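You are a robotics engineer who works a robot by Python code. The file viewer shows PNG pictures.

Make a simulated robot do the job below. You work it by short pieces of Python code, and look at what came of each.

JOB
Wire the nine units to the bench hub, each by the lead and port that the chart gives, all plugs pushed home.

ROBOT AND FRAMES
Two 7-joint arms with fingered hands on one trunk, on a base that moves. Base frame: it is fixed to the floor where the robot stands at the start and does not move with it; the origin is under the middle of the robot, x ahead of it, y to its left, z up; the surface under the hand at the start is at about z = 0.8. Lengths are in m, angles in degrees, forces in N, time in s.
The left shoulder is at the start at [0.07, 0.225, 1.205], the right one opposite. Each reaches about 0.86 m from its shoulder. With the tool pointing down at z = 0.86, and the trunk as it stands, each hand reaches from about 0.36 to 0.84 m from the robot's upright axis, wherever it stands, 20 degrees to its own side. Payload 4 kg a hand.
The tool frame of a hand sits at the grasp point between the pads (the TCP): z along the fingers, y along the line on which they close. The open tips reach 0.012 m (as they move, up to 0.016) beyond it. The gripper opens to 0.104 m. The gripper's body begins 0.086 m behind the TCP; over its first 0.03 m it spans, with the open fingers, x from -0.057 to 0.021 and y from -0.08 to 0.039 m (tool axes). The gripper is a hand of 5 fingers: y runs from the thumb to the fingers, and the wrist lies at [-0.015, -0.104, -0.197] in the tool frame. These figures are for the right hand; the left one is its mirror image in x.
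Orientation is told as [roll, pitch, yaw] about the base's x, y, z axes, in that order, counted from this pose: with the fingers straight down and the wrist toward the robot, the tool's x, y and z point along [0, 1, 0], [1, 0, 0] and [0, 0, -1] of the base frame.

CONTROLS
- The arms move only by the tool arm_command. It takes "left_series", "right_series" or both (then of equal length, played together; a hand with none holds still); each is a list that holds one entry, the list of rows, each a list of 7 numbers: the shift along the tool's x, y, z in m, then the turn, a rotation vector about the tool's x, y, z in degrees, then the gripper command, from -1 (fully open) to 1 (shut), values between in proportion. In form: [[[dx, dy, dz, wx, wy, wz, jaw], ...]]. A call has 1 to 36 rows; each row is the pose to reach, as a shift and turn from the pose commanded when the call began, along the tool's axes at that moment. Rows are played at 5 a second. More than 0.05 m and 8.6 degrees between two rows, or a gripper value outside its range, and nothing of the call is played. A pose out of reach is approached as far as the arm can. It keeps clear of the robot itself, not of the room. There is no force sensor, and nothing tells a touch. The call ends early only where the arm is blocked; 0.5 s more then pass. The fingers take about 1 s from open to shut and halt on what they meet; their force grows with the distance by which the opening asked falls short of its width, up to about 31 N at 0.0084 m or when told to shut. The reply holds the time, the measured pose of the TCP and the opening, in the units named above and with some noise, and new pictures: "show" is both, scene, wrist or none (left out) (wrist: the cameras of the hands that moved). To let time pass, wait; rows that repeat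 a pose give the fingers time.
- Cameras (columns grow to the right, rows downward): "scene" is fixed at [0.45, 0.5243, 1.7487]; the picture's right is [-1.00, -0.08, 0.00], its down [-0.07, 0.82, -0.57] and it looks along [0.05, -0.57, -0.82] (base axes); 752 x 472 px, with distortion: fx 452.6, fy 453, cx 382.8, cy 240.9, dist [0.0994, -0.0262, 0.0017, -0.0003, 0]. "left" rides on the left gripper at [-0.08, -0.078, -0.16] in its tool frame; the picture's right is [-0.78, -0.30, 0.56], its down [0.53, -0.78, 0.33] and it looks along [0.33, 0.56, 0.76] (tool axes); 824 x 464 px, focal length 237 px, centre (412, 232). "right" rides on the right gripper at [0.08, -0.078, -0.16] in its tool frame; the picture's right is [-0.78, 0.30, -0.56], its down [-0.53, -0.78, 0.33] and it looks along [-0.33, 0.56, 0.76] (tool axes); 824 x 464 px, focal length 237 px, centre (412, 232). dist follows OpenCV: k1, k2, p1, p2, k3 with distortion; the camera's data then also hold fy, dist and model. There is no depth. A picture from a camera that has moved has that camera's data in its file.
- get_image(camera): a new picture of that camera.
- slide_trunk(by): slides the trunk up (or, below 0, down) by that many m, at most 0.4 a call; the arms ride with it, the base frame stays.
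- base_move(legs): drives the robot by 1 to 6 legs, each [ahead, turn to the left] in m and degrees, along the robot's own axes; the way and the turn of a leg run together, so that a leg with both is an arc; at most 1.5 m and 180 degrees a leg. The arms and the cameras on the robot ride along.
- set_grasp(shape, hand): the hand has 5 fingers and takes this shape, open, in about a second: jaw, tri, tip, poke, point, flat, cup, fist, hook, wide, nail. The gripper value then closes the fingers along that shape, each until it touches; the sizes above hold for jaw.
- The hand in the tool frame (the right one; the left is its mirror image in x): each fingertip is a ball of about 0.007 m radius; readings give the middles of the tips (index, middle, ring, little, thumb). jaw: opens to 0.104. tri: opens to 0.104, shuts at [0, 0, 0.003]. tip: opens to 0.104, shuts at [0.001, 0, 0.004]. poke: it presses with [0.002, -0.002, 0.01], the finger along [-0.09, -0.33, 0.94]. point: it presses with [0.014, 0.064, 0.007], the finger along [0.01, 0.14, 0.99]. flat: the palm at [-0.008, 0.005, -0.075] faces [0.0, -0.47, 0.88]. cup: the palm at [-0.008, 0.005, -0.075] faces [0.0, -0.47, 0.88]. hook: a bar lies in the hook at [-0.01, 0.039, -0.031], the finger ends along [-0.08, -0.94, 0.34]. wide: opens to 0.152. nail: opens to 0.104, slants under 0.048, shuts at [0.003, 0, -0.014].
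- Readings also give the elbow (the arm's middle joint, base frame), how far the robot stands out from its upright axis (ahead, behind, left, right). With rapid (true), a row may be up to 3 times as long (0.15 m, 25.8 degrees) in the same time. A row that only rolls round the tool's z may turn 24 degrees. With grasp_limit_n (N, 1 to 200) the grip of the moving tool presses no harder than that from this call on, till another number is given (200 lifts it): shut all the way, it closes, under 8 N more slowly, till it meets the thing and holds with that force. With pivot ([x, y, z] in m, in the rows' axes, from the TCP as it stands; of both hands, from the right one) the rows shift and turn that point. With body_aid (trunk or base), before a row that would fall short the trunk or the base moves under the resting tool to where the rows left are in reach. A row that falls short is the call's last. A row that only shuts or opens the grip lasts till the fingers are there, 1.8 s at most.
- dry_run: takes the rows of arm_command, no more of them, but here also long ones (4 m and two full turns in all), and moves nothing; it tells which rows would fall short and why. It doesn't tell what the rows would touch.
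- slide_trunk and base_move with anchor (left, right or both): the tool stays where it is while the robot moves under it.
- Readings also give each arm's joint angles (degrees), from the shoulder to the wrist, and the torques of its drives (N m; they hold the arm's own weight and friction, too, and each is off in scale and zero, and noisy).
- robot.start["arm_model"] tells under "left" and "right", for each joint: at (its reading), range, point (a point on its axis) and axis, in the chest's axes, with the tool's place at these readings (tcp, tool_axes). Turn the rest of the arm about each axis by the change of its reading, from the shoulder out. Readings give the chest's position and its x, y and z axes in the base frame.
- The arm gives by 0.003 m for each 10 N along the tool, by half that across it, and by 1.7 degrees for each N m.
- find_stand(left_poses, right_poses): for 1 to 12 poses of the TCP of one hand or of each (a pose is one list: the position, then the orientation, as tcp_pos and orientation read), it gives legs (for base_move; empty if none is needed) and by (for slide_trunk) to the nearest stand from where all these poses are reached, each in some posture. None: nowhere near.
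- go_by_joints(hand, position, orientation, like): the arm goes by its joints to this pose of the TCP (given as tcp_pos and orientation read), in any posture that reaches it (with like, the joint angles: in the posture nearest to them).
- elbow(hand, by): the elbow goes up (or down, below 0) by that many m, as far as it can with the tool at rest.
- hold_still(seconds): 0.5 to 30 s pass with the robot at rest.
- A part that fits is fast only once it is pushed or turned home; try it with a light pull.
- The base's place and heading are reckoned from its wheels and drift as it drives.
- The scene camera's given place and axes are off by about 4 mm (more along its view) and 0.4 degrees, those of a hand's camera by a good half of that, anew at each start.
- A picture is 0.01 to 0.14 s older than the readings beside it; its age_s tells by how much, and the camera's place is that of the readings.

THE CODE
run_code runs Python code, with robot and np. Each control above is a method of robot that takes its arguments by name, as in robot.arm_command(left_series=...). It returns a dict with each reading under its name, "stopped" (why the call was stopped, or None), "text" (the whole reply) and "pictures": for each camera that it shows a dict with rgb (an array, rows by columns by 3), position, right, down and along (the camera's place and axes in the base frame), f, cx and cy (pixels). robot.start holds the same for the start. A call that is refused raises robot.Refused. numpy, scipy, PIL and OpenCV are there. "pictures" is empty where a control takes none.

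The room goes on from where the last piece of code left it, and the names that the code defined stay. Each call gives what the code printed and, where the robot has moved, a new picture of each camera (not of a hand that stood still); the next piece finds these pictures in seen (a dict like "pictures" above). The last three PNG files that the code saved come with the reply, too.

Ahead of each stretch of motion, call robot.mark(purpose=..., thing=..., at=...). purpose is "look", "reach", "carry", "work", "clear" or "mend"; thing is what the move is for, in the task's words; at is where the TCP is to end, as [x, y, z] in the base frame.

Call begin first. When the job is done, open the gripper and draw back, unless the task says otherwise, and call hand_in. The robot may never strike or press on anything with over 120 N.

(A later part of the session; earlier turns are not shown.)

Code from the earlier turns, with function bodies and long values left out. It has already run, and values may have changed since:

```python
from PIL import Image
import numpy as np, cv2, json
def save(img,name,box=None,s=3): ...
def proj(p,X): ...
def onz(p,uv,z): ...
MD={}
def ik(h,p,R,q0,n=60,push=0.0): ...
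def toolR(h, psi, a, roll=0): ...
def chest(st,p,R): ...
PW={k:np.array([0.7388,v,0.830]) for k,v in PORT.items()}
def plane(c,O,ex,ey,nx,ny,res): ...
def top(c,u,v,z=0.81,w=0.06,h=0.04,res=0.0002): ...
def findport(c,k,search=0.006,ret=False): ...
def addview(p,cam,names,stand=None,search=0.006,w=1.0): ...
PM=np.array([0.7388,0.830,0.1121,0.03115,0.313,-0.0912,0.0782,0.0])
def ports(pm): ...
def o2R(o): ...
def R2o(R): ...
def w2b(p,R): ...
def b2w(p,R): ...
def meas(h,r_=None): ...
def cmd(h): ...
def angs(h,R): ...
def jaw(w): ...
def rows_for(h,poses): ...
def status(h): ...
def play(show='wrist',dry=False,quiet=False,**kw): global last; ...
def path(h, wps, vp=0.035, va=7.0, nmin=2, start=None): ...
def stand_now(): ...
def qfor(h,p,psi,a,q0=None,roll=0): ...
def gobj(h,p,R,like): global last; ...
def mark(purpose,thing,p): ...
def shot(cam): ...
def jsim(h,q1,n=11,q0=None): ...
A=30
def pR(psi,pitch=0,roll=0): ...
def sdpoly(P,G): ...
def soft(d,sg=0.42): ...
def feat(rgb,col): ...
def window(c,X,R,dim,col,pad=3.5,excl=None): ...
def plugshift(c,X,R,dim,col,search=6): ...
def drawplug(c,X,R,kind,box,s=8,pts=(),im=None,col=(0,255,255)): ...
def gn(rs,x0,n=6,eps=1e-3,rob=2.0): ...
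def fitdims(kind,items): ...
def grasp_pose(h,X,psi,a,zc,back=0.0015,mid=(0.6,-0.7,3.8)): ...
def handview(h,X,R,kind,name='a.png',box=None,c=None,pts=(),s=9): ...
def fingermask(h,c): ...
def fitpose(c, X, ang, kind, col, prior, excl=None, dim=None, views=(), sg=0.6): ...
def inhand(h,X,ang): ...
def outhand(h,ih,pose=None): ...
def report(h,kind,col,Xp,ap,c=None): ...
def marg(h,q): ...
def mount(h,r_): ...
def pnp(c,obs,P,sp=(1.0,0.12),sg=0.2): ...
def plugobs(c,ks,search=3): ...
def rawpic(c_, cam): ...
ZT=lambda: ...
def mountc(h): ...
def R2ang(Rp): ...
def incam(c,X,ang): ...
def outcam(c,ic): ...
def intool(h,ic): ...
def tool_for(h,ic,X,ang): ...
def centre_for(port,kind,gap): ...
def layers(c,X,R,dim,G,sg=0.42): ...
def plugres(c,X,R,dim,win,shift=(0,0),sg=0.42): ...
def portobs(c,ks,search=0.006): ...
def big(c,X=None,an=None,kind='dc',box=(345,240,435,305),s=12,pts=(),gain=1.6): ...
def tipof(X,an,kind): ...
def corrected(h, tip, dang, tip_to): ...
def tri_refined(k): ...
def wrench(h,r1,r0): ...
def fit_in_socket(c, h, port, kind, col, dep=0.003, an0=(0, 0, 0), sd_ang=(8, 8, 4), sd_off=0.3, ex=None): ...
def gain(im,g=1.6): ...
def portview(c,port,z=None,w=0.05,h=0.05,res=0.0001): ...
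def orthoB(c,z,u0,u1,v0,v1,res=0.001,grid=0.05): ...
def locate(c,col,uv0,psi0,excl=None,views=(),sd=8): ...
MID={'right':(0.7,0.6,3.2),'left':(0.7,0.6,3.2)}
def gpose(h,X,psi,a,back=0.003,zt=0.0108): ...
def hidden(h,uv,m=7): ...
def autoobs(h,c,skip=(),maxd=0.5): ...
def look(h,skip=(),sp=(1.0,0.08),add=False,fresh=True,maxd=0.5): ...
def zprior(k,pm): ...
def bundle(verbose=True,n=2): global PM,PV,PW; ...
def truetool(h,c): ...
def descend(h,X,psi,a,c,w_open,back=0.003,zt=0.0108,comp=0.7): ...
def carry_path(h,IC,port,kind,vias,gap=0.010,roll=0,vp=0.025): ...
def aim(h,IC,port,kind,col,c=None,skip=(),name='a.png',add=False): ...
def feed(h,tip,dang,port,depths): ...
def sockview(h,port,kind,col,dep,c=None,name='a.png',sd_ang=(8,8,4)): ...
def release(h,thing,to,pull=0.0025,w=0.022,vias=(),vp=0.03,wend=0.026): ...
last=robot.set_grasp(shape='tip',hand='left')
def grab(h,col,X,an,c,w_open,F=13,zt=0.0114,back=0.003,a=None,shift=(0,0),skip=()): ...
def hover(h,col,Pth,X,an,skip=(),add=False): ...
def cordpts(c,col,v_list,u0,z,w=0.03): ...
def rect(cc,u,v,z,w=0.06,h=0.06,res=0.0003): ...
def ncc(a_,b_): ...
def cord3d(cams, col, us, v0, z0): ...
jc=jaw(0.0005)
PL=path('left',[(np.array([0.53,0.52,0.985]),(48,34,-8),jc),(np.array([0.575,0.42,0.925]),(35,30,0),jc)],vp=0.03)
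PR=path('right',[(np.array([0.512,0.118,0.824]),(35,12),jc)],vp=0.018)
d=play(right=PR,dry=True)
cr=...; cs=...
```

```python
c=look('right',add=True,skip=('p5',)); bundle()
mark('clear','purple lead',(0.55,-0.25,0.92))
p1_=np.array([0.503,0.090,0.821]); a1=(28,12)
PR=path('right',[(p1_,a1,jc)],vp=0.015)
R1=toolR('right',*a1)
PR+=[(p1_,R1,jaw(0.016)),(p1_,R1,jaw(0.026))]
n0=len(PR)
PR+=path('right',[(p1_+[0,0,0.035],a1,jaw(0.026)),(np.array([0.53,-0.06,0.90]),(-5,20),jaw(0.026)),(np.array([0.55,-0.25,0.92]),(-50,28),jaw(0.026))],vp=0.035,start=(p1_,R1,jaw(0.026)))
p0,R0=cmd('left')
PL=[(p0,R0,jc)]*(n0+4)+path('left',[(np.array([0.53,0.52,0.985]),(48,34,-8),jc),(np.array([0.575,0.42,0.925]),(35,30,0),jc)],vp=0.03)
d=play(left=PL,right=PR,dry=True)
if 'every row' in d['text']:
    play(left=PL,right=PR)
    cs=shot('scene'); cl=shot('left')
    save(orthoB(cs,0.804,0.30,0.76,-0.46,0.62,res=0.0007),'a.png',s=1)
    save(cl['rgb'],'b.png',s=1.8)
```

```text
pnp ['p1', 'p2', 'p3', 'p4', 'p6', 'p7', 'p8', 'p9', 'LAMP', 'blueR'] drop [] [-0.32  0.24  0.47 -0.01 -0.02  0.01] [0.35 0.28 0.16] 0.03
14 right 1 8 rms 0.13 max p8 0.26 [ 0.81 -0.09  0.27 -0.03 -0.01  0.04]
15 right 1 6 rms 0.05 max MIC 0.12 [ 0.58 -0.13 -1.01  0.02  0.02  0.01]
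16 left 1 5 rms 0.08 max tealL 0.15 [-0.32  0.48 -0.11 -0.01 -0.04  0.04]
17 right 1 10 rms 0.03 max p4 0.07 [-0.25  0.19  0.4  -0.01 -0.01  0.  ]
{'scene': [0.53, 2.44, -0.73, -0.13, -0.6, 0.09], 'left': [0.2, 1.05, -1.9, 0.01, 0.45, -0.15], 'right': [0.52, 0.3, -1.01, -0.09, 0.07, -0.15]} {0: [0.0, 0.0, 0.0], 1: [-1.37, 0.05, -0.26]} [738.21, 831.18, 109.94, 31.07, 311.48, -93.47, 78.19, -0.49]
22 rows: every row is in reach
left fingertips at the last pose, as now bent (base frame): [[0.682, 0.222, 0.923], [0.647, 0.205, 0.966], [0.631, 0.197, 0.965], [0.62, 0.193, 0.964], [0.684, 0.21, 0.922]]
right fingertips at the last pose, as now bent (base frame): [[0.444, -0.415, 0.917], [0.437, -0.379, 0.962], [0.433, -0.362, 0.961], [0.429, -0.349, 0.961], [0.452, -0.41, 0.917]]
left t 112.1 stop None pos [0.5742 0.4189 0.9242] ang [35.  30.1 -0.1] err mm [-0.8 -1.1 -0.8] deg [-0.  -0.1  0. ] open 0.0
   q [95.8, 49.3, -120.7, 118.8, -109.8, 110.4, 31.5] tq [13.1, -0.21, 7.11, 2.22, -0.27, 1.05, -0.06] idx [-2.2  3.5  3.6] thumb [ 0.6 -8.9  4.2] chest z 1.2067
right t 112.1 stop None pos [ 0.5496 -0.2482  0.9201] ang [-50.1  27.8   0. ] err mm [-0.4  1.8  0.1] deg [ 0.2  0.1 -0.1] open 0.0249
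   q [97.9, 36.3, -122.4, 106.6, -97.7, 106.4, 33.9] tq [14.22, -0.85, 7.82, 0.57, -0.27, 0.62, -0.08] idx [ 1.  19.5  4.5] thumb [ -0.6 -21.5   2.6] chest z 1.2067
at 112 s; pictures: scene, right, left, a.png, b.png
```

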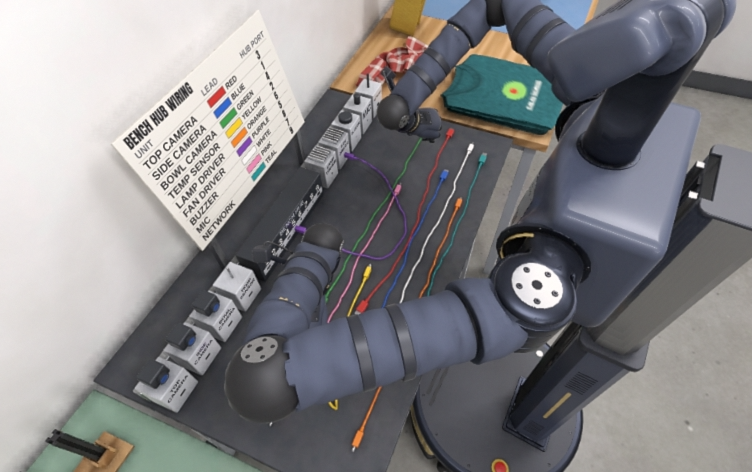

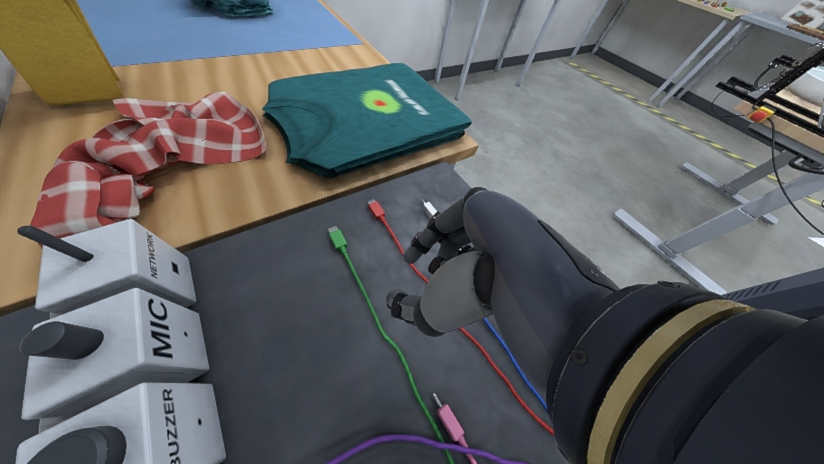

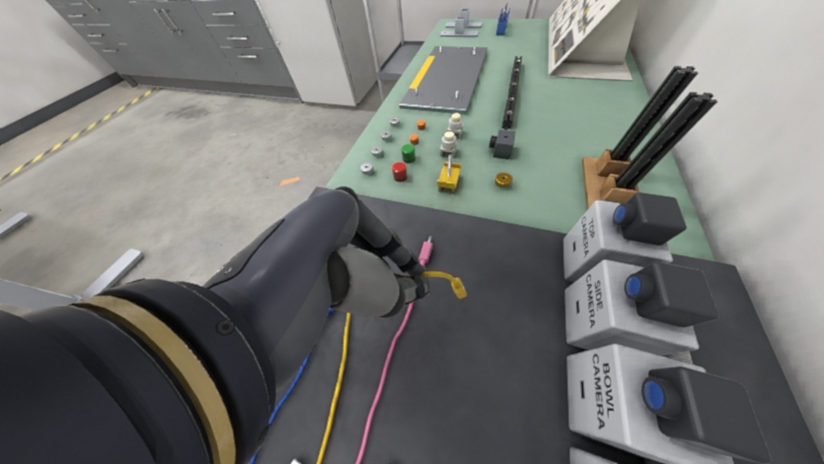

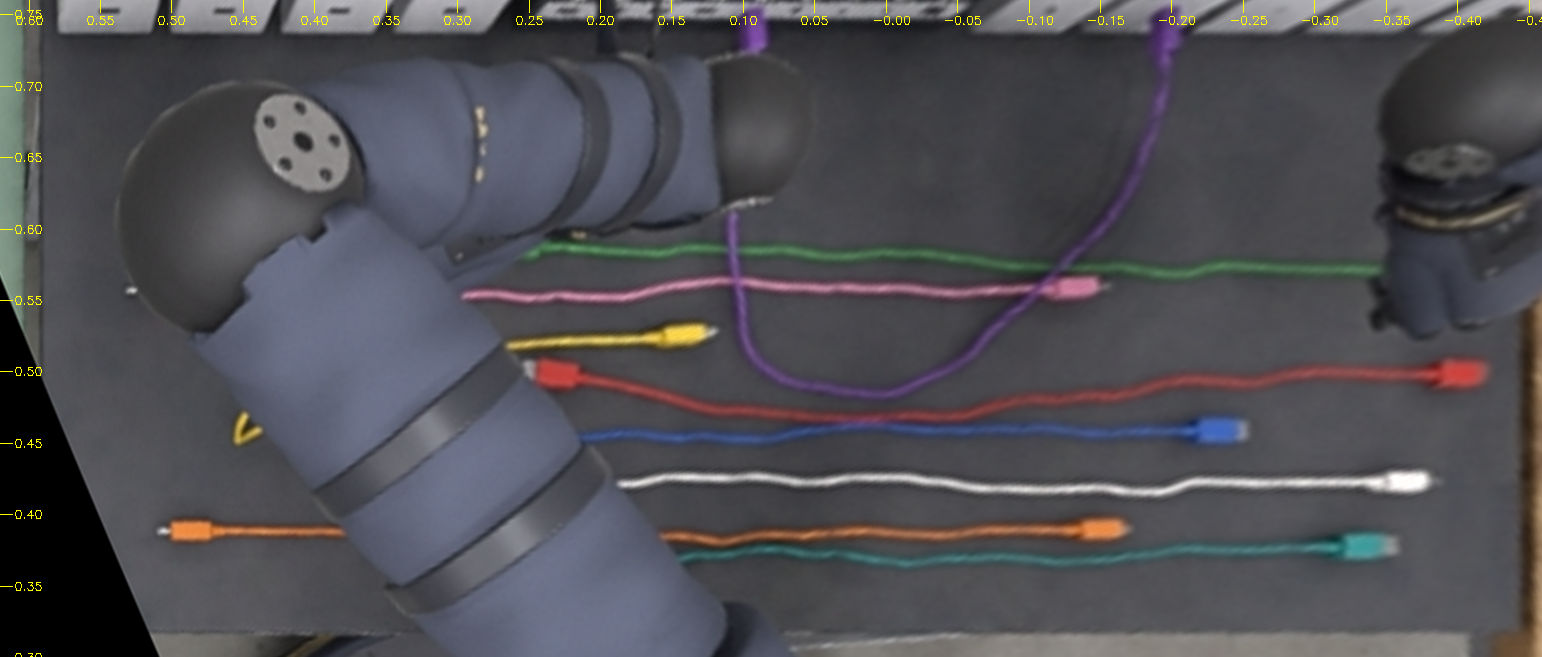

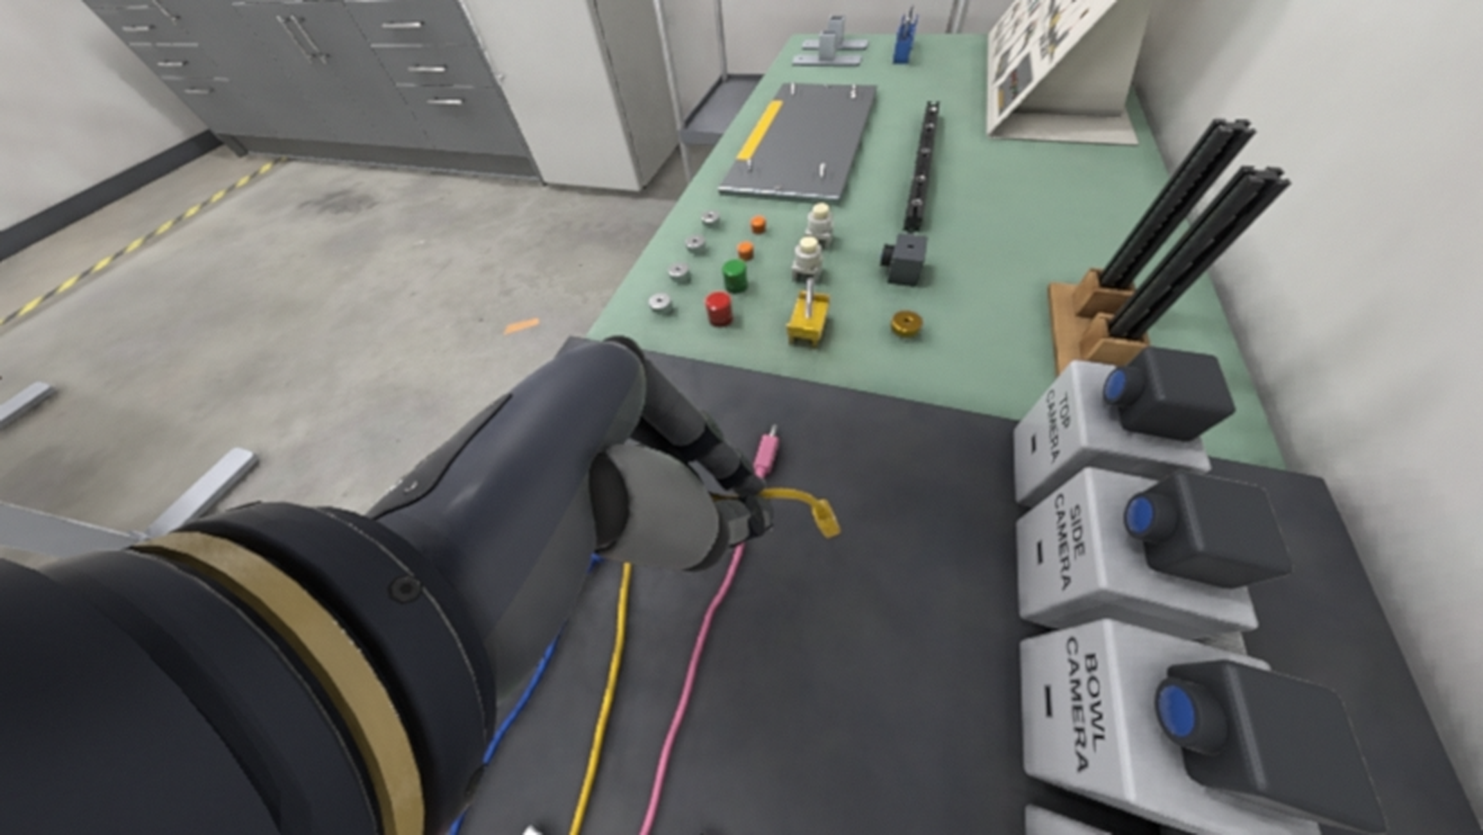

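```python
cl=look('left',add=True)
Image.fromarray(big(cl,box=(400,250,490,315),s=12)).save('a.png')
u=proj(cs,[[0.527,0.14,0.806]])[0]; save(cs['rgb'],'b.png',box=(int(u[0])-30,int(u[1])-25,int(u[0])+30,int(u[1])+25),s=14)
cr=shot('right'); Image.fromarray(big(cr,box=(400,370,520,464),s=9)).save('c.png')
```

```text
pnp ['BOWL', 'SIDE', 'TOP'] drop [] [ 1.05 -0.09  0.69 -0.    0.01 -0.01] [0.47 0.47 0.48] 0.07
at 112 s; pictures: a.png, b.png, c.png
```

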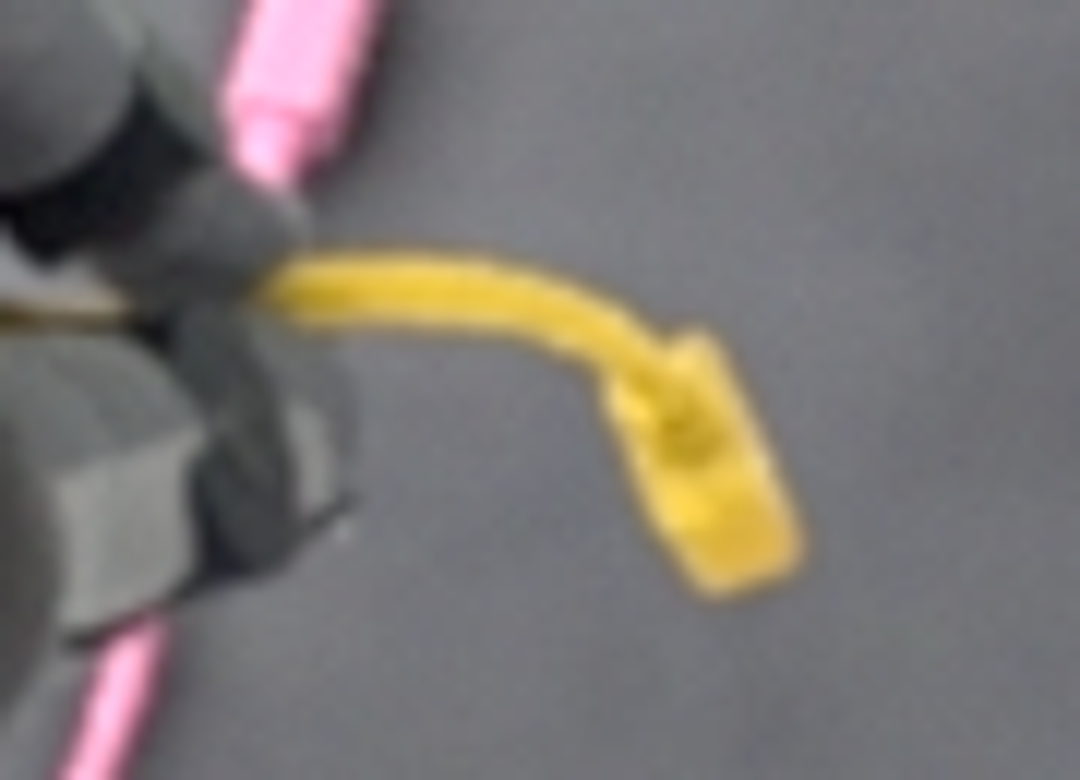

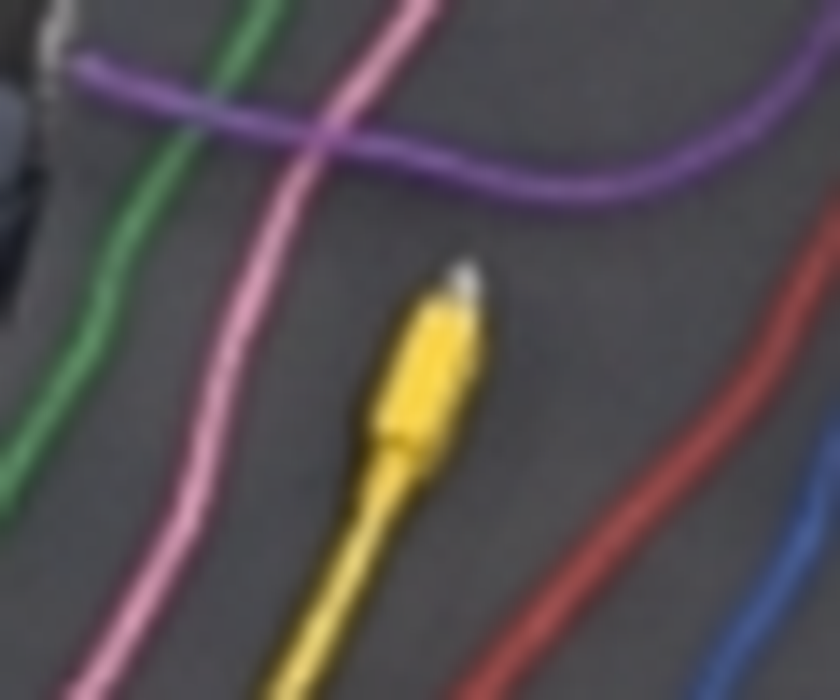

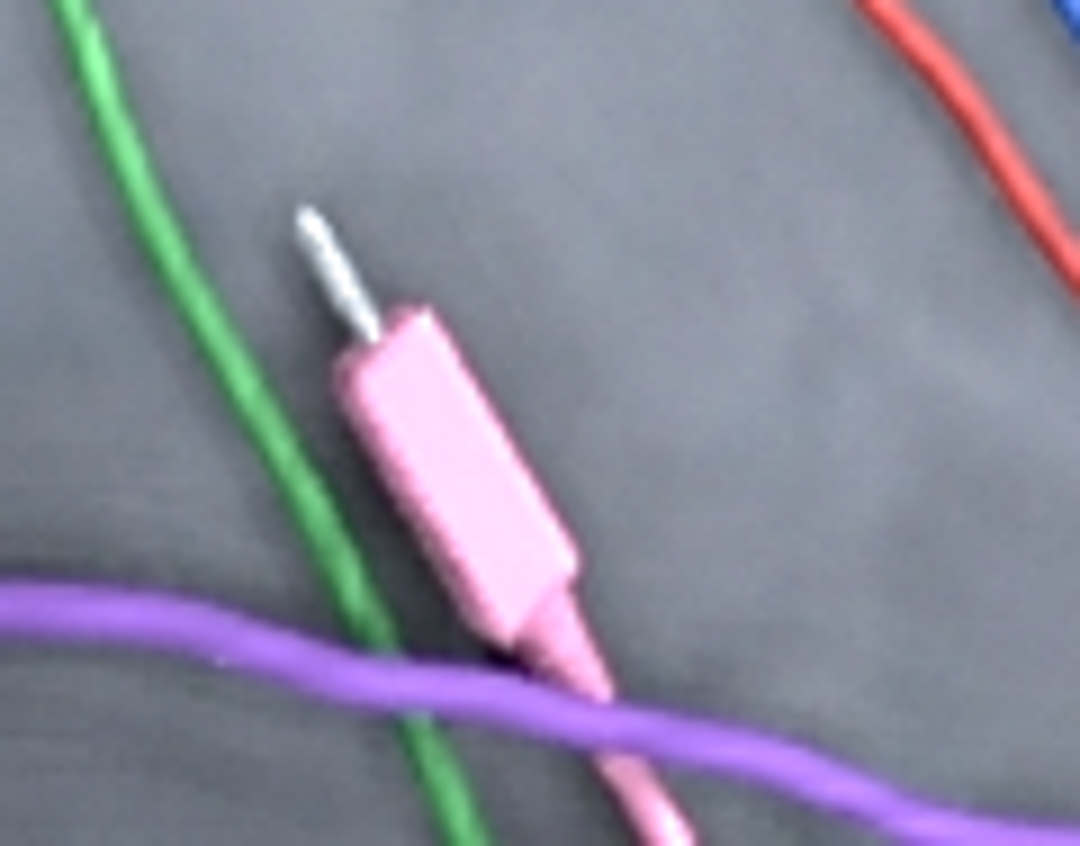

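```python
h='left'
mark('mend','yellow lead',(0.562,0.392,0.818))
PL=path(h,[(np.array([0.612,0.412,0.888]),(28,30),jc),(np.array([0.595,0.405,0.852]),(25,30),jc),(np.array([0.562,0.392,0.819]),(25,30),jc)],vp=0.018)
d=play(left=PL,dry=True)
if 'every row' in d['text']:
    play(left=PL)
    cs=shot('scene'); cl=look('left')
    save(orthoB(cs,0.804,0.30,0.76,-0.46,0.62,res=0.0007),'a.png',s=1)
    Image.fromarray(big(cl,box=(400,240,520,330),s=9)).save('b.png')
```

```text
10 rows: every row is in reach
left fingertips at the last pose, as now bent (base frame): [[0.661, 0.199, 0.817], [0.624, 0.188, 0.861], [0.607, 0.183, 0.859], [0.595, 0.181, 0.858], [0.661, 0.186, 0.816]]
left t 114.5 stop None pos [0.5615 0.3925 0.8204] ang [25.2 30.2  0. ] err mm [-0.5  0.5  1.4] deg [ 0.1 -0.2  0.2] open 0.0
   q [83.3, 41.5, -127.1, 114.9, -123.2, 101.5, 35.3] tq [14.6, 1.93, 5.68, 3.99, -0.34, 1.04, -0.01] idx [-2.2  3.5  3.6] thumb [ 0.6 -8.9  4.2] chest z 1.2052
pnp ['BOWL', 'SIDE', 'TOP', 'orangeL'] drop ['pinkL'] [ 0.13 -0.36 -0.1  -0.04 -0.03 -0.06] [0.41 0.3  0.15] 0.06
at 115 s; pictures: scene, left, a.png, b.png
```

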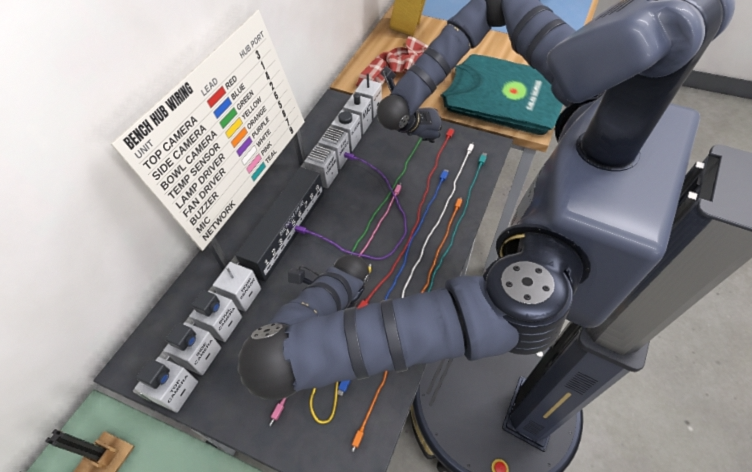

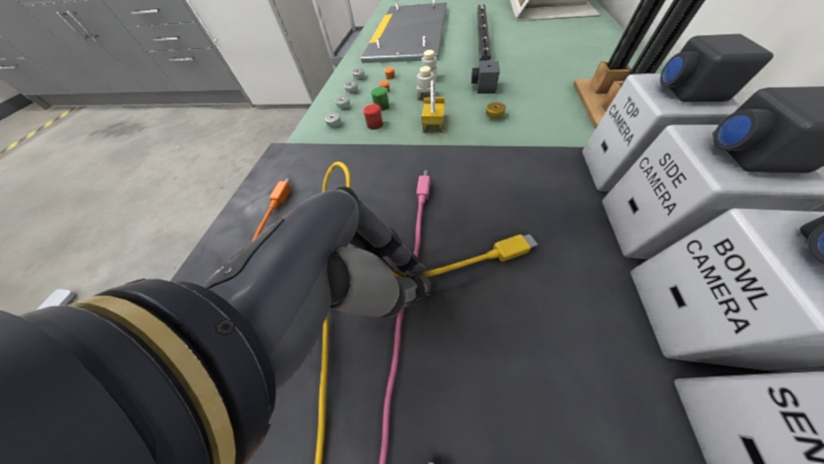

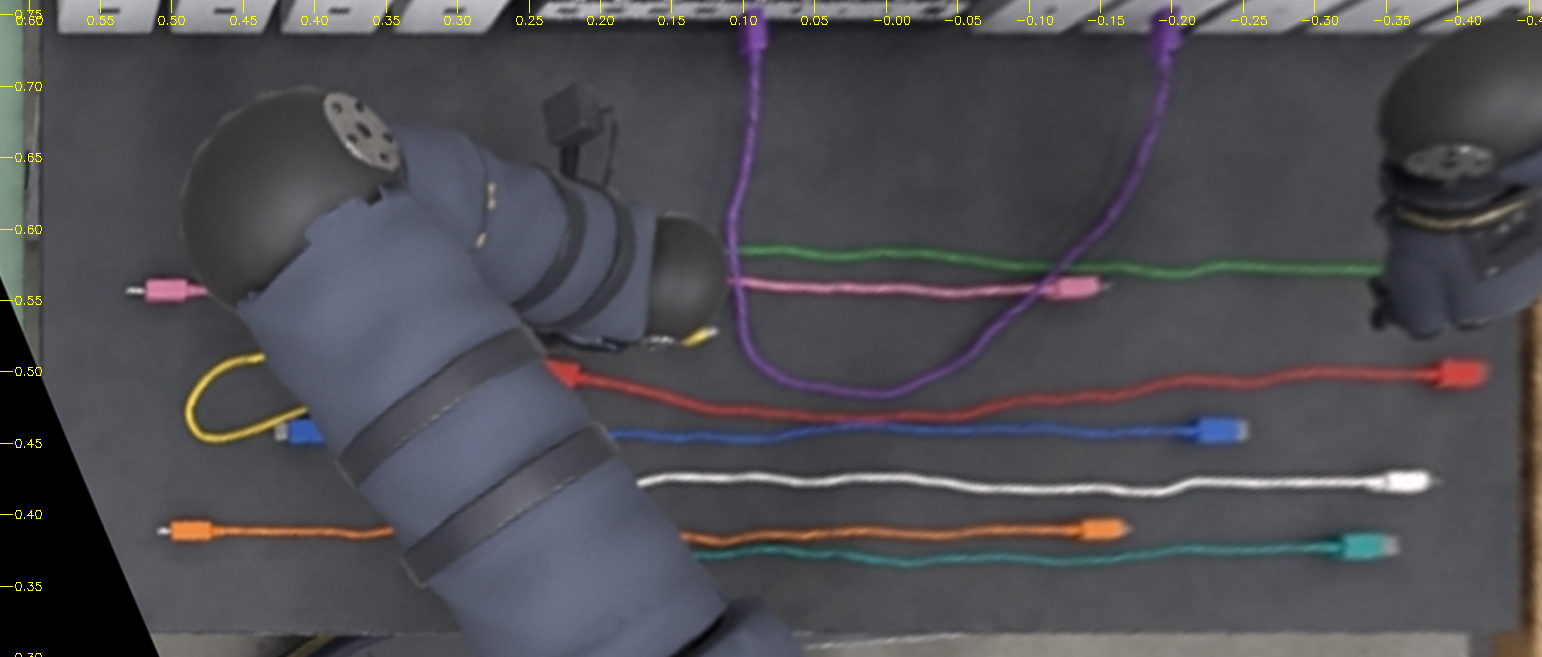

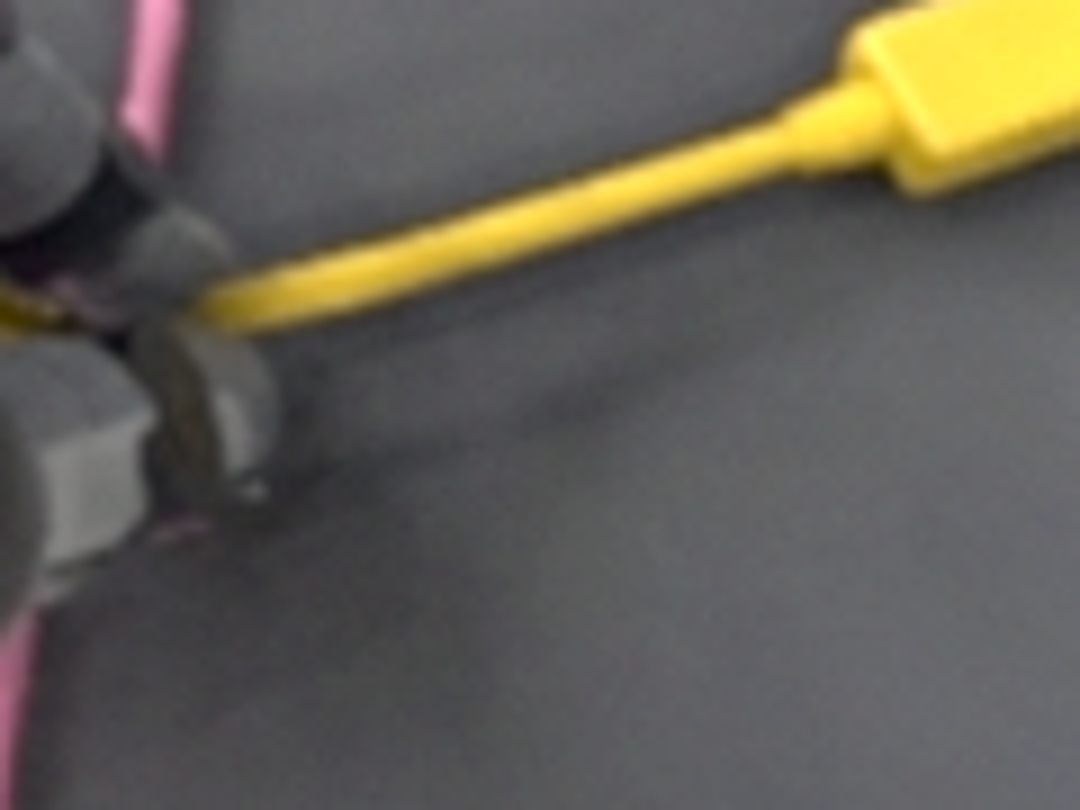

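```python
X0=onz(cl,np.array([512,248.]),0.805); X,an=locate(cl,'yellow',X0[:2],20)
g,ga=gpose(h,X,an[0],A)
mark('reach','yellow plug',g)
p0,R0=cmd(h)
PL=[(p0,R0,jaw(0.014)),(p0,R0,jaw(0.028))]+path(h,[(p0+[0.012,0.004,0.022],(25,30),jaw(0.028)),(g+[0,0,0.028],ga,jaw(0.028))],vp=0.022,start=(p0,R0,jaw(0.028)))
d=play(left=PL,dry=True)
if 'every row' in d['text']:
    play(left=PL); c=look(h,add=True,skip=('pinkL',)); save(c['rgb'],'b.png',s=1.8)
    cs=shot('scene'); save(orthoB(cs,0.804,0.30,0.76,-0.46,0.62,res=0.0007),'a.png',s=1)
```

```text
yellow [0.6437 0.4338 0.8051] 25.4 [0.06 0.05 0.27] 0.061
9 rows: every row is in reach
left fingertips at the last pose, as now bent (base frame): [[0.747, 0.212, 0.837], [0.711, 0.199, 0.881], [0.694, 0.192, 0.879], [0.682, 0.189, 0.878], [0.747, 0.199, 0.836]]
left t 117.5 stop None pos [0.6395 0.4297 0.84  ] ang [28.9 29.7  0.1] err mm [ 0.2 -1.1  1. ] deg [-0.1  0.3 -0. ] open 0.0284
   q [87.5, 43.3, -124.4, 101.1, -119.9, 97.3, 20.9] tq [15.59, 1.27, 7.39, 2.43, -0.43, 1.01, 0.03] idx [ 0.  20.6  3.7] thumb [  0.3 -22.6   3.3] chest z 1.2053
pnp ['BOWL', 'SIDE', 'TOP', 'orangeL'] drop [] [ 0.41  0.24  0.88 -0.01  0.02 -0.01] [0.31 0.32 0.19] 0.02
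at 118 s; pictures: scene, left, b.png, a.png
```

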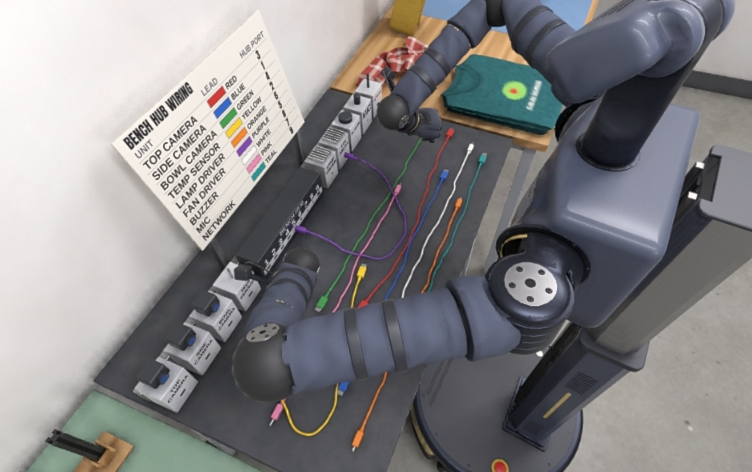

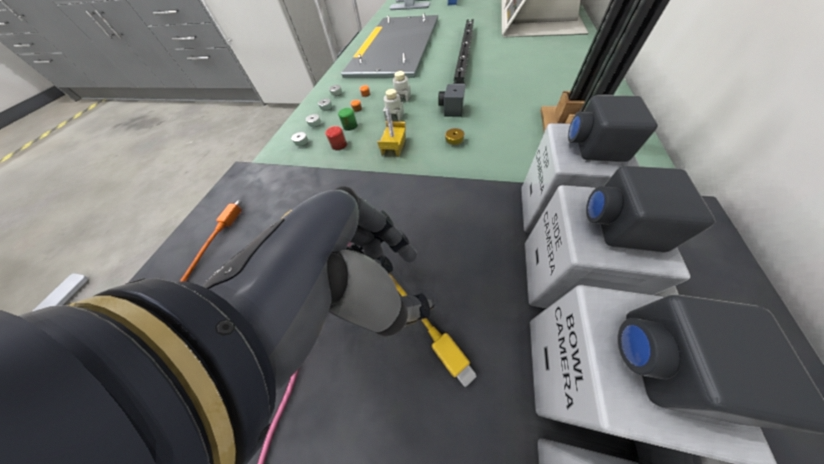

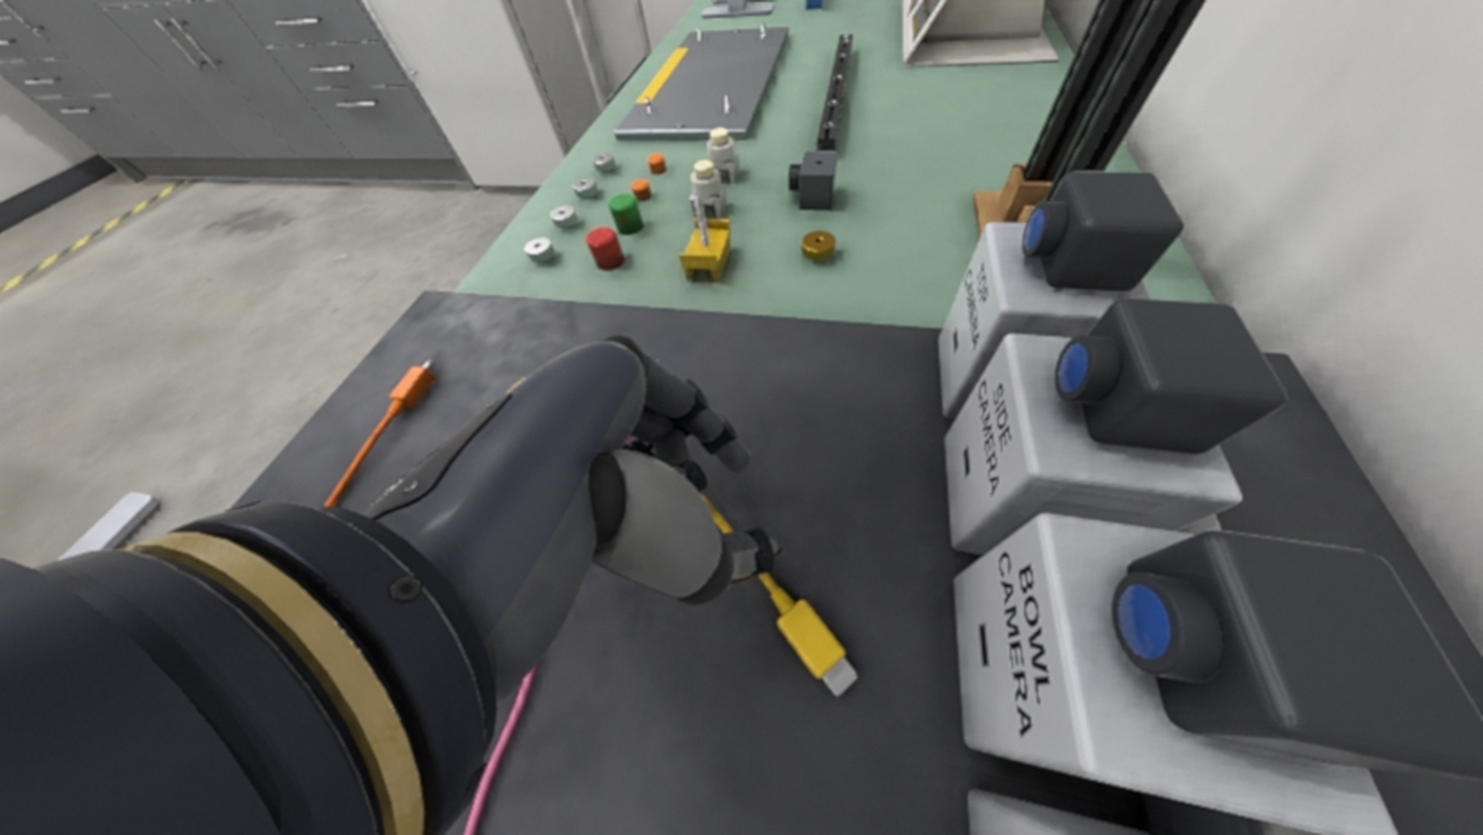

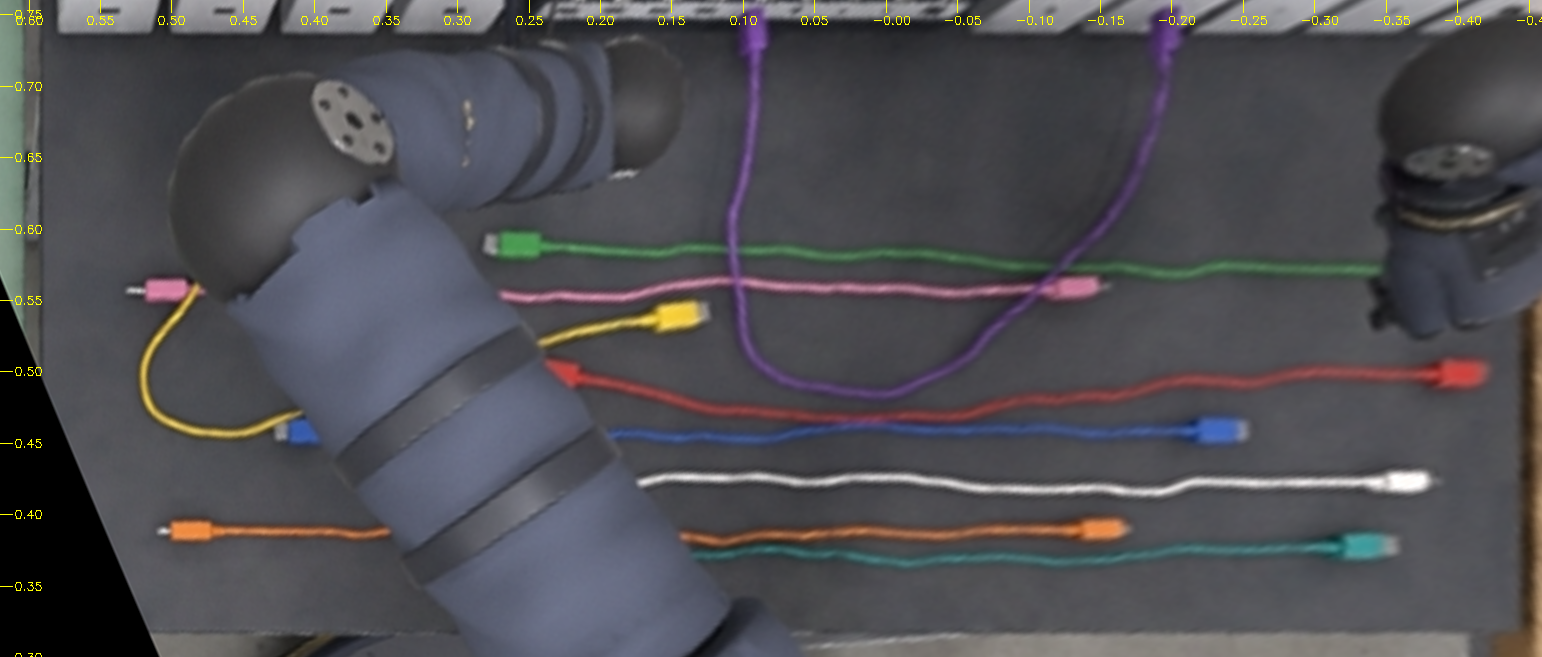

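```python
X0=onz(c,np.array([451,355.]),0.805); X,an=locate(c,'yellow',X0[:2],-45)
g,ga=gpose(h,X,an[0],A,zt=0.009); mark('reach','yellow plug',g)
PL=path(h,[(g+[0,0,0.025],ga,jaw(0.026))],vp=0.03,va=8)
c,X,an=hover(h,'yellow',PL,X,an,skip=('pinkL',),add=True)
print(MID,PM)
```

```text
yellow [0.675  0.3827 0.8051] -41.9 [0.04 0.04 0.2 ] 0.054
11 rows: left hand would fall short: row 11 (row 11: joint 3, 5 at its end (1 is at the shoulder); short by 0.026 m and 1.0 degrees; another posture of the arm reaches the last pose; with body_aid the robot looks for a place from which the rows are in reach)
left fingertips at the last pose, as now bent (base frame): [[0.778, 0.165, 0.806], [0.74, 0.18, 0.846], [0.726, 0.193, 0.845], [0.718, 0.203, 0.845], [0.742, 0.142, 0.807]]
{'right': (0.7, 0.6, 3.2), 'left': (0.7, 0.6, 3.2)} [ 7.38213634e-01  8.31182062e-01  1.09944735e-01  3.10675138e-02
  3.11483402e-01 -9.34658090e-02  7.81877854e-02 -4.85149899e-04]
at 118 s; pictures: scene
```

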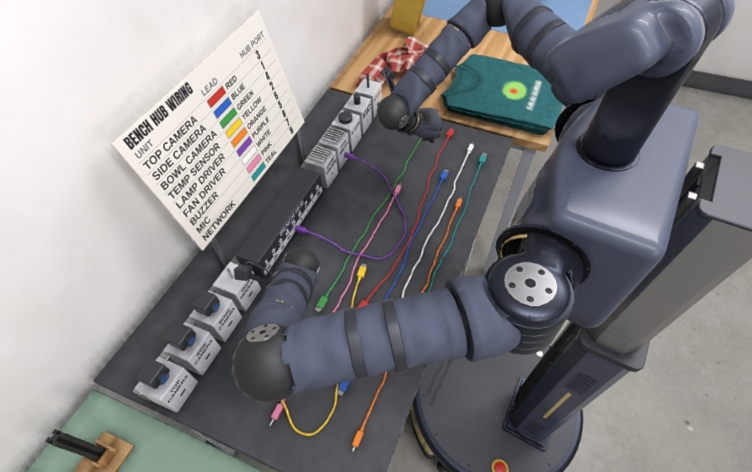

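```python
def manifold(h,p,R,st=None,n=60,seed=0):
    st=st or stand_now(); rng=np.random.default_rng(seed); lo,hi=MD[h]['rng'].T; out=[]
    for i in range(n):
        q0=rng.uniform(lo,hi); q0[0]=rng.uniform(0,130); q0[1]=rng.uniform(-20,80); q0[3]=rng.uniform(40,120)
        q,e,P=ik(h,*chest(st,p,R),q0,n=50,push=0.3 if i%2 else 0)
        if e<1e-3: out.append((marg(h,q),np.round(q).astype(int).tolist(),np.round(P[3],2).tolist()))
    return sorted(out,key=lambda t:(t[1][5]>0,t[1][2]))
for o in manifold(h,g,toolR(h,*ga)): print(o)
print(last['left_joint angles'])
```

```text
(23.6, [63, 65, -103, 111, 10, -62, 148], [0.21, 0.52, -0.08])
(27.3, [56, 65, -94, 111, 10, -63, 145], [0.2, 0.52, -0.09])
(31.2, [48, 65, -84, 111, 9, -63, 141], [0.19, 0.52, -0.1])
(32.6, [28, 63, -60, 111, 8, -65, 130], [0.16, 0.51, -0.14])
(32.6, [25, 61, -55, 111, 8, -65, 128], [0.15, 0.51, -0.15])
(32.6, [11, 54, -35, 111, 6, -66, 116], [0.12, 0.48, -0.2])
(32.6, [-2, 19, 1, 111, -2, -68, 74], [0.08, 0.33, -0.31])
(29.4, [-1, 6, 10, 111, -5, -67, 59], [0.08, 0.27, -0.33])
(22.5, [1, -1, 16, 111, -6, -66, 51], [0.09, 0.23, -0.33])
(21.8, [1, -1, 16, 111, -7, -66, 50], [0.09, 0.22, -0.33])
(20.6, [1, -2, 17, 111, -7, -66, 49], [0.1, 0.22, -0.33])
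(19.6, [1, -3, 18, 111, -7, -66, 48], [0.1, 0.21, -0.33])
(2.8, [10, -20, 34, 111, -10, -63, 26], [0.14, 0.12, -0.31])
(0.0, [12, -23, 37, 111, -10, -62, 22], [0.15, 0.11, -0.3])
(0.0, [12, -23, 37, 111, -10, -62, 22], [0.15, 0.11, -0.3])
(0.0, [12, -23, 37, 111, -10, -62, 22], [0.15, 0.11, -0.3])
(0.0, [12, -23, 37, 111, -10, -62, 22], [0.15, 0.11, -0.3])
(0.0, [12, -23, 37, 111, -10, -62, 22], [0.15, 0.11, -0.3])
(0.0, [94, -23, 143, 111, -3, -49, -79], [0.38, 0.11, 0.0])
(0.7, [94, -22, 144, 111, -3, -49, -80], [0.38, 0.11, 0.01])
(0.7, [94, -22, 144, 111, -3, -49, -80], [0.38, 0.11, 0.01])
(0.7, [94, -22, 144, 111, -3, -49, -80], [0.38, 0.11, 0.01])
[87.5, 43.3, -124.4, 101.1, -119.9, 97.3, 20.9]
at 118 s; pictures: none, as the robot has not moved
```

```python
st=stand_now()
for dz in (0,-0.05,0.04):
  for a_ in (15,20,25,30,35,40,45):
    g_,ga_=gpose(h,X,an[0],a_,zt=0.009)
    s2=(st[0],st[1],st[2],st[3]+dz)
    q,e,P=ik(h,*chest(s2,g_,toolR(h,*ga_)),[75,60,-115,105,-150,70,-20],n=80,push=0.3)
    print(dz,a_,np.round(q),round(e,4),marg(h,q))
```

```text
0 15 [  78.   58. -114.  108. -151.   70.  -43.] 0.0002 12.6
0 20 [  77.   60. -115.  110. -157.   67.  -37.] 0.0002 7.2
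0 25 [  75.   62. -115.  111. -163.   64.  -32.] 0.0 1.1
0 30 [  72.   64. -113.  112. -164.   62.  -27.] 0.0287 0.0
0 35 [  66.   66. -108.  112. -164.   60.  -23.] 0.0645 0.0
0 40 [  57.   67. -100.  113. -164.   58.  -19.] 0.1006 0.0
0 45 [  47.   69.  -92.  114. -164.   57.  -15.] 0.1368 0.0
-0.05 15 [  82.   61. -111.  113. -147.   74.  -48.] 0.0001 17.4
-0.05 20 [  81.   64. -111.  115. -152.   71.  -44.] 0.0002 12.4
-0.05 25 [  78.   66. -110.  117. -157.   68.  -39.] 0.0003 6.9
-0.05 30 [  73.   68. -107.  118. -163.   65.  -35.] 0.0 0.7
-0.05 35 [  66.   70. -100.  118. -164.   62.  -31.] 0.0305 0.0
-0.05 40 [  53.   72.  -89.  119. -164.   60.  -29.] 0.0646 0.0
-0.05 45 [  36.   72.  -71.  119. -164.   57.  -27.] 0.0973 0.0
0.04 15 [  75.   54. -117.  103. -155.   67.  -38.] 0.0002 9.4
0.04 20 [  74.   56. -119.  104. -160.   64.  -32.] 0.0 3.6
0.04 25 [  74.   57. -120.  105. -164.   61.  -25.] 0.0141 0.0
0.04 30 [  72.   59. -121.  106. -164.   59.  -19.] 0.0496 0.0
0.04 35 [  70.   60. -120.  107. -164.   59.  -12.] 0.0868 0.0
0.04 40 [  66.   61. -118.  108. -164.   59.   -7.] 0.1251 0.0
0.04 45 [  65.   62. -120.  109. -164.   60.    1.] 0.1642 0.0
at 118 s; pictures: none, as the robot has not moved
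```

```python
for port in ('TEMP',):
    q,e,P=qfor(h,PW[port]+[-0.005,0,0.005],3.5,21); print(port,np.round(q),round(e,4),marg(h,q))
g,ga=gpose(h,X,an[0],21,zt=0.009)
PL=path(h,[(g+[0,0,0.025],ga,jaw(0.026))],vp=0.03,va=8)
c,X,an=hover(h,'yellow',PL,X,an,skip=('pinkL',),add=True)
```

```text
TEMP [  85.   28. -117.   84. -122.   90.   -9.] 0.0 24.7
11 rows: every row is in reach
left fingertips at the last pose, as now bent (base frame): [[0.778, 0.165, 0.806], [0.743, 0.174, 0.85], [0.73, 0.187, 0.853], [0.722, 0.197, 0.854], [0.742, 0.142, 0.806]]
left t 120.1 stop None pos [0.6715 0.3854 0.8337] ang [-38.5  20.9   0.4] err mm [ 0.4  0.1 -0.5] deg [ 0.4 -0.2 -0. ] open 0.027
   q [90.3, 59.0, -128.1, 113.2, -154.1, 65.8, -32.6] tq [12.89, 0.82, 8.5, 2.14, -0.71, 0.42, -0.02] idx [-0.6 19.5  3.6] thumb [  0.3 -22.6   3.3] chest z 1.205
pnp ['p1', 'p2', 'TEMP', 'BOWL', 'SIDE', 'TOP'] drop [] [-0.72 -1.12  1.01  0.04 -0.01  0.03] [0.26 0.29 0.14] 0.06
yellow [0.6749 0.3829 0.8051] -42.2 [0.06 0.06 0.29] 0.096
tips [0.6851 0.3996 0.8307] [0.6581 0.3672 0.8304]
true-cmd [0.2 1.9 0.1]
at 120 s; pictures: scene, left, a.png
```

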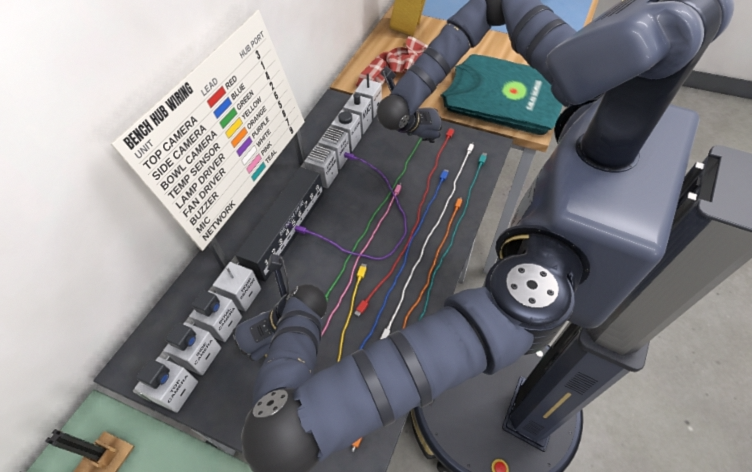

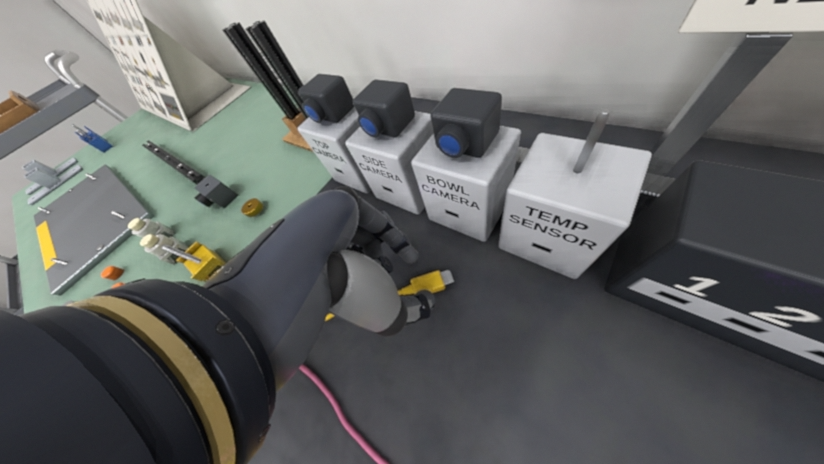

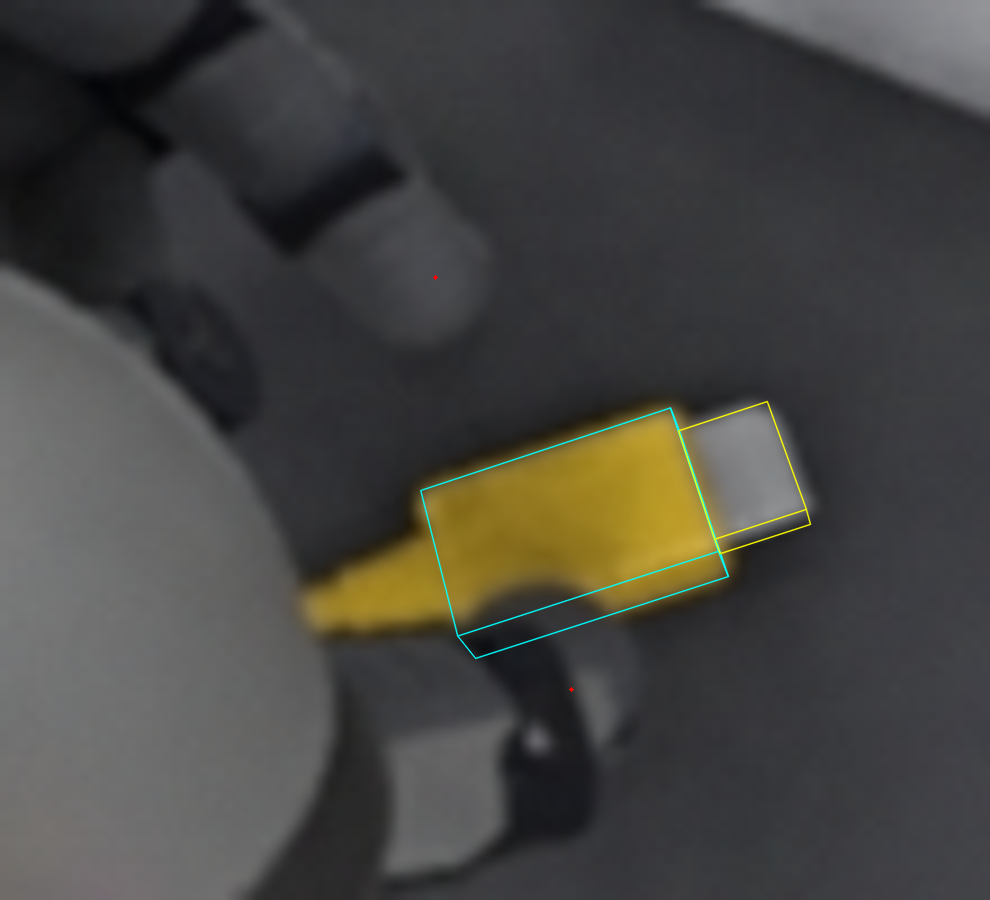

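```python
TQ0=last
c,o,IC,g,ga=grab(h,'yellow',X,an,c,0.026,F=13,zt=0.009,a=21,skip=('pinkL',))
print('force',wrench(h,last,TQ0))
p,Rt=truetool(h,c); ft=np.array(last[h+'_fingertips']); print('tips',np.round(p+Rt@ft[0],4),np.round(p+Rt@ft[4],4))
```

```text
left t 122.7 stop None pos [0.6709 0.3828 0.8116] ang [-38.8  21.5  -0.1] err mm [ 0.1 -1.5  2.4] deg [-0.4 -0.3 -0.1] open 0.0184
   q [84.1, 58.7, -124.4, 110.7, -157.4, 64.4, -32.0] tq [11.2, 2.62, 5.85, 2.05, -0.58, 0.58, -0.14] idx [-0.8 11.4  3.3] thumb [ -0.8 -14.2   2.3] chest z 1.2033
pnp ['p1', 'p2', 'TEMP', 'BOWL', 'SIDE', 'TOP'] drop [] [ 0.18 -0.8   1.07  0.01  0.04  0.02] [0.23 0.26 0.12] 0.06
pred [0.6749 0.3829 0.8051] [-42.2   0.    0. ]
   [0.6744 0.3807 0.8051] [-40.0, -0.0, 0.0] [0.1 0.1 0.  0.4 0.  0. ] 0.075
   [0.6755 0.3824 0.8008] [-42.2, 4.2, 0.0] [0.1 0.  0.2 0.  1.1 0. ] 0.082
   [0.6728 0.3789 0.8117] [-40.4, 0.7, -26.3] [0.1 0.6 1.3 0.4 0.9 1.2] 0.069
in tool [-3.  -0.8  7.6] true-cmd [-0.2  0.5  1.9]
force (array([ 1.2, -1.6,  3. ]), array([1. , 0.4, 1.2]))
tips [0.6792 0.3925 0.8083] [0.6629 0.3728 0.8093]
at 123 s; pictures: scene, left, a.png
```

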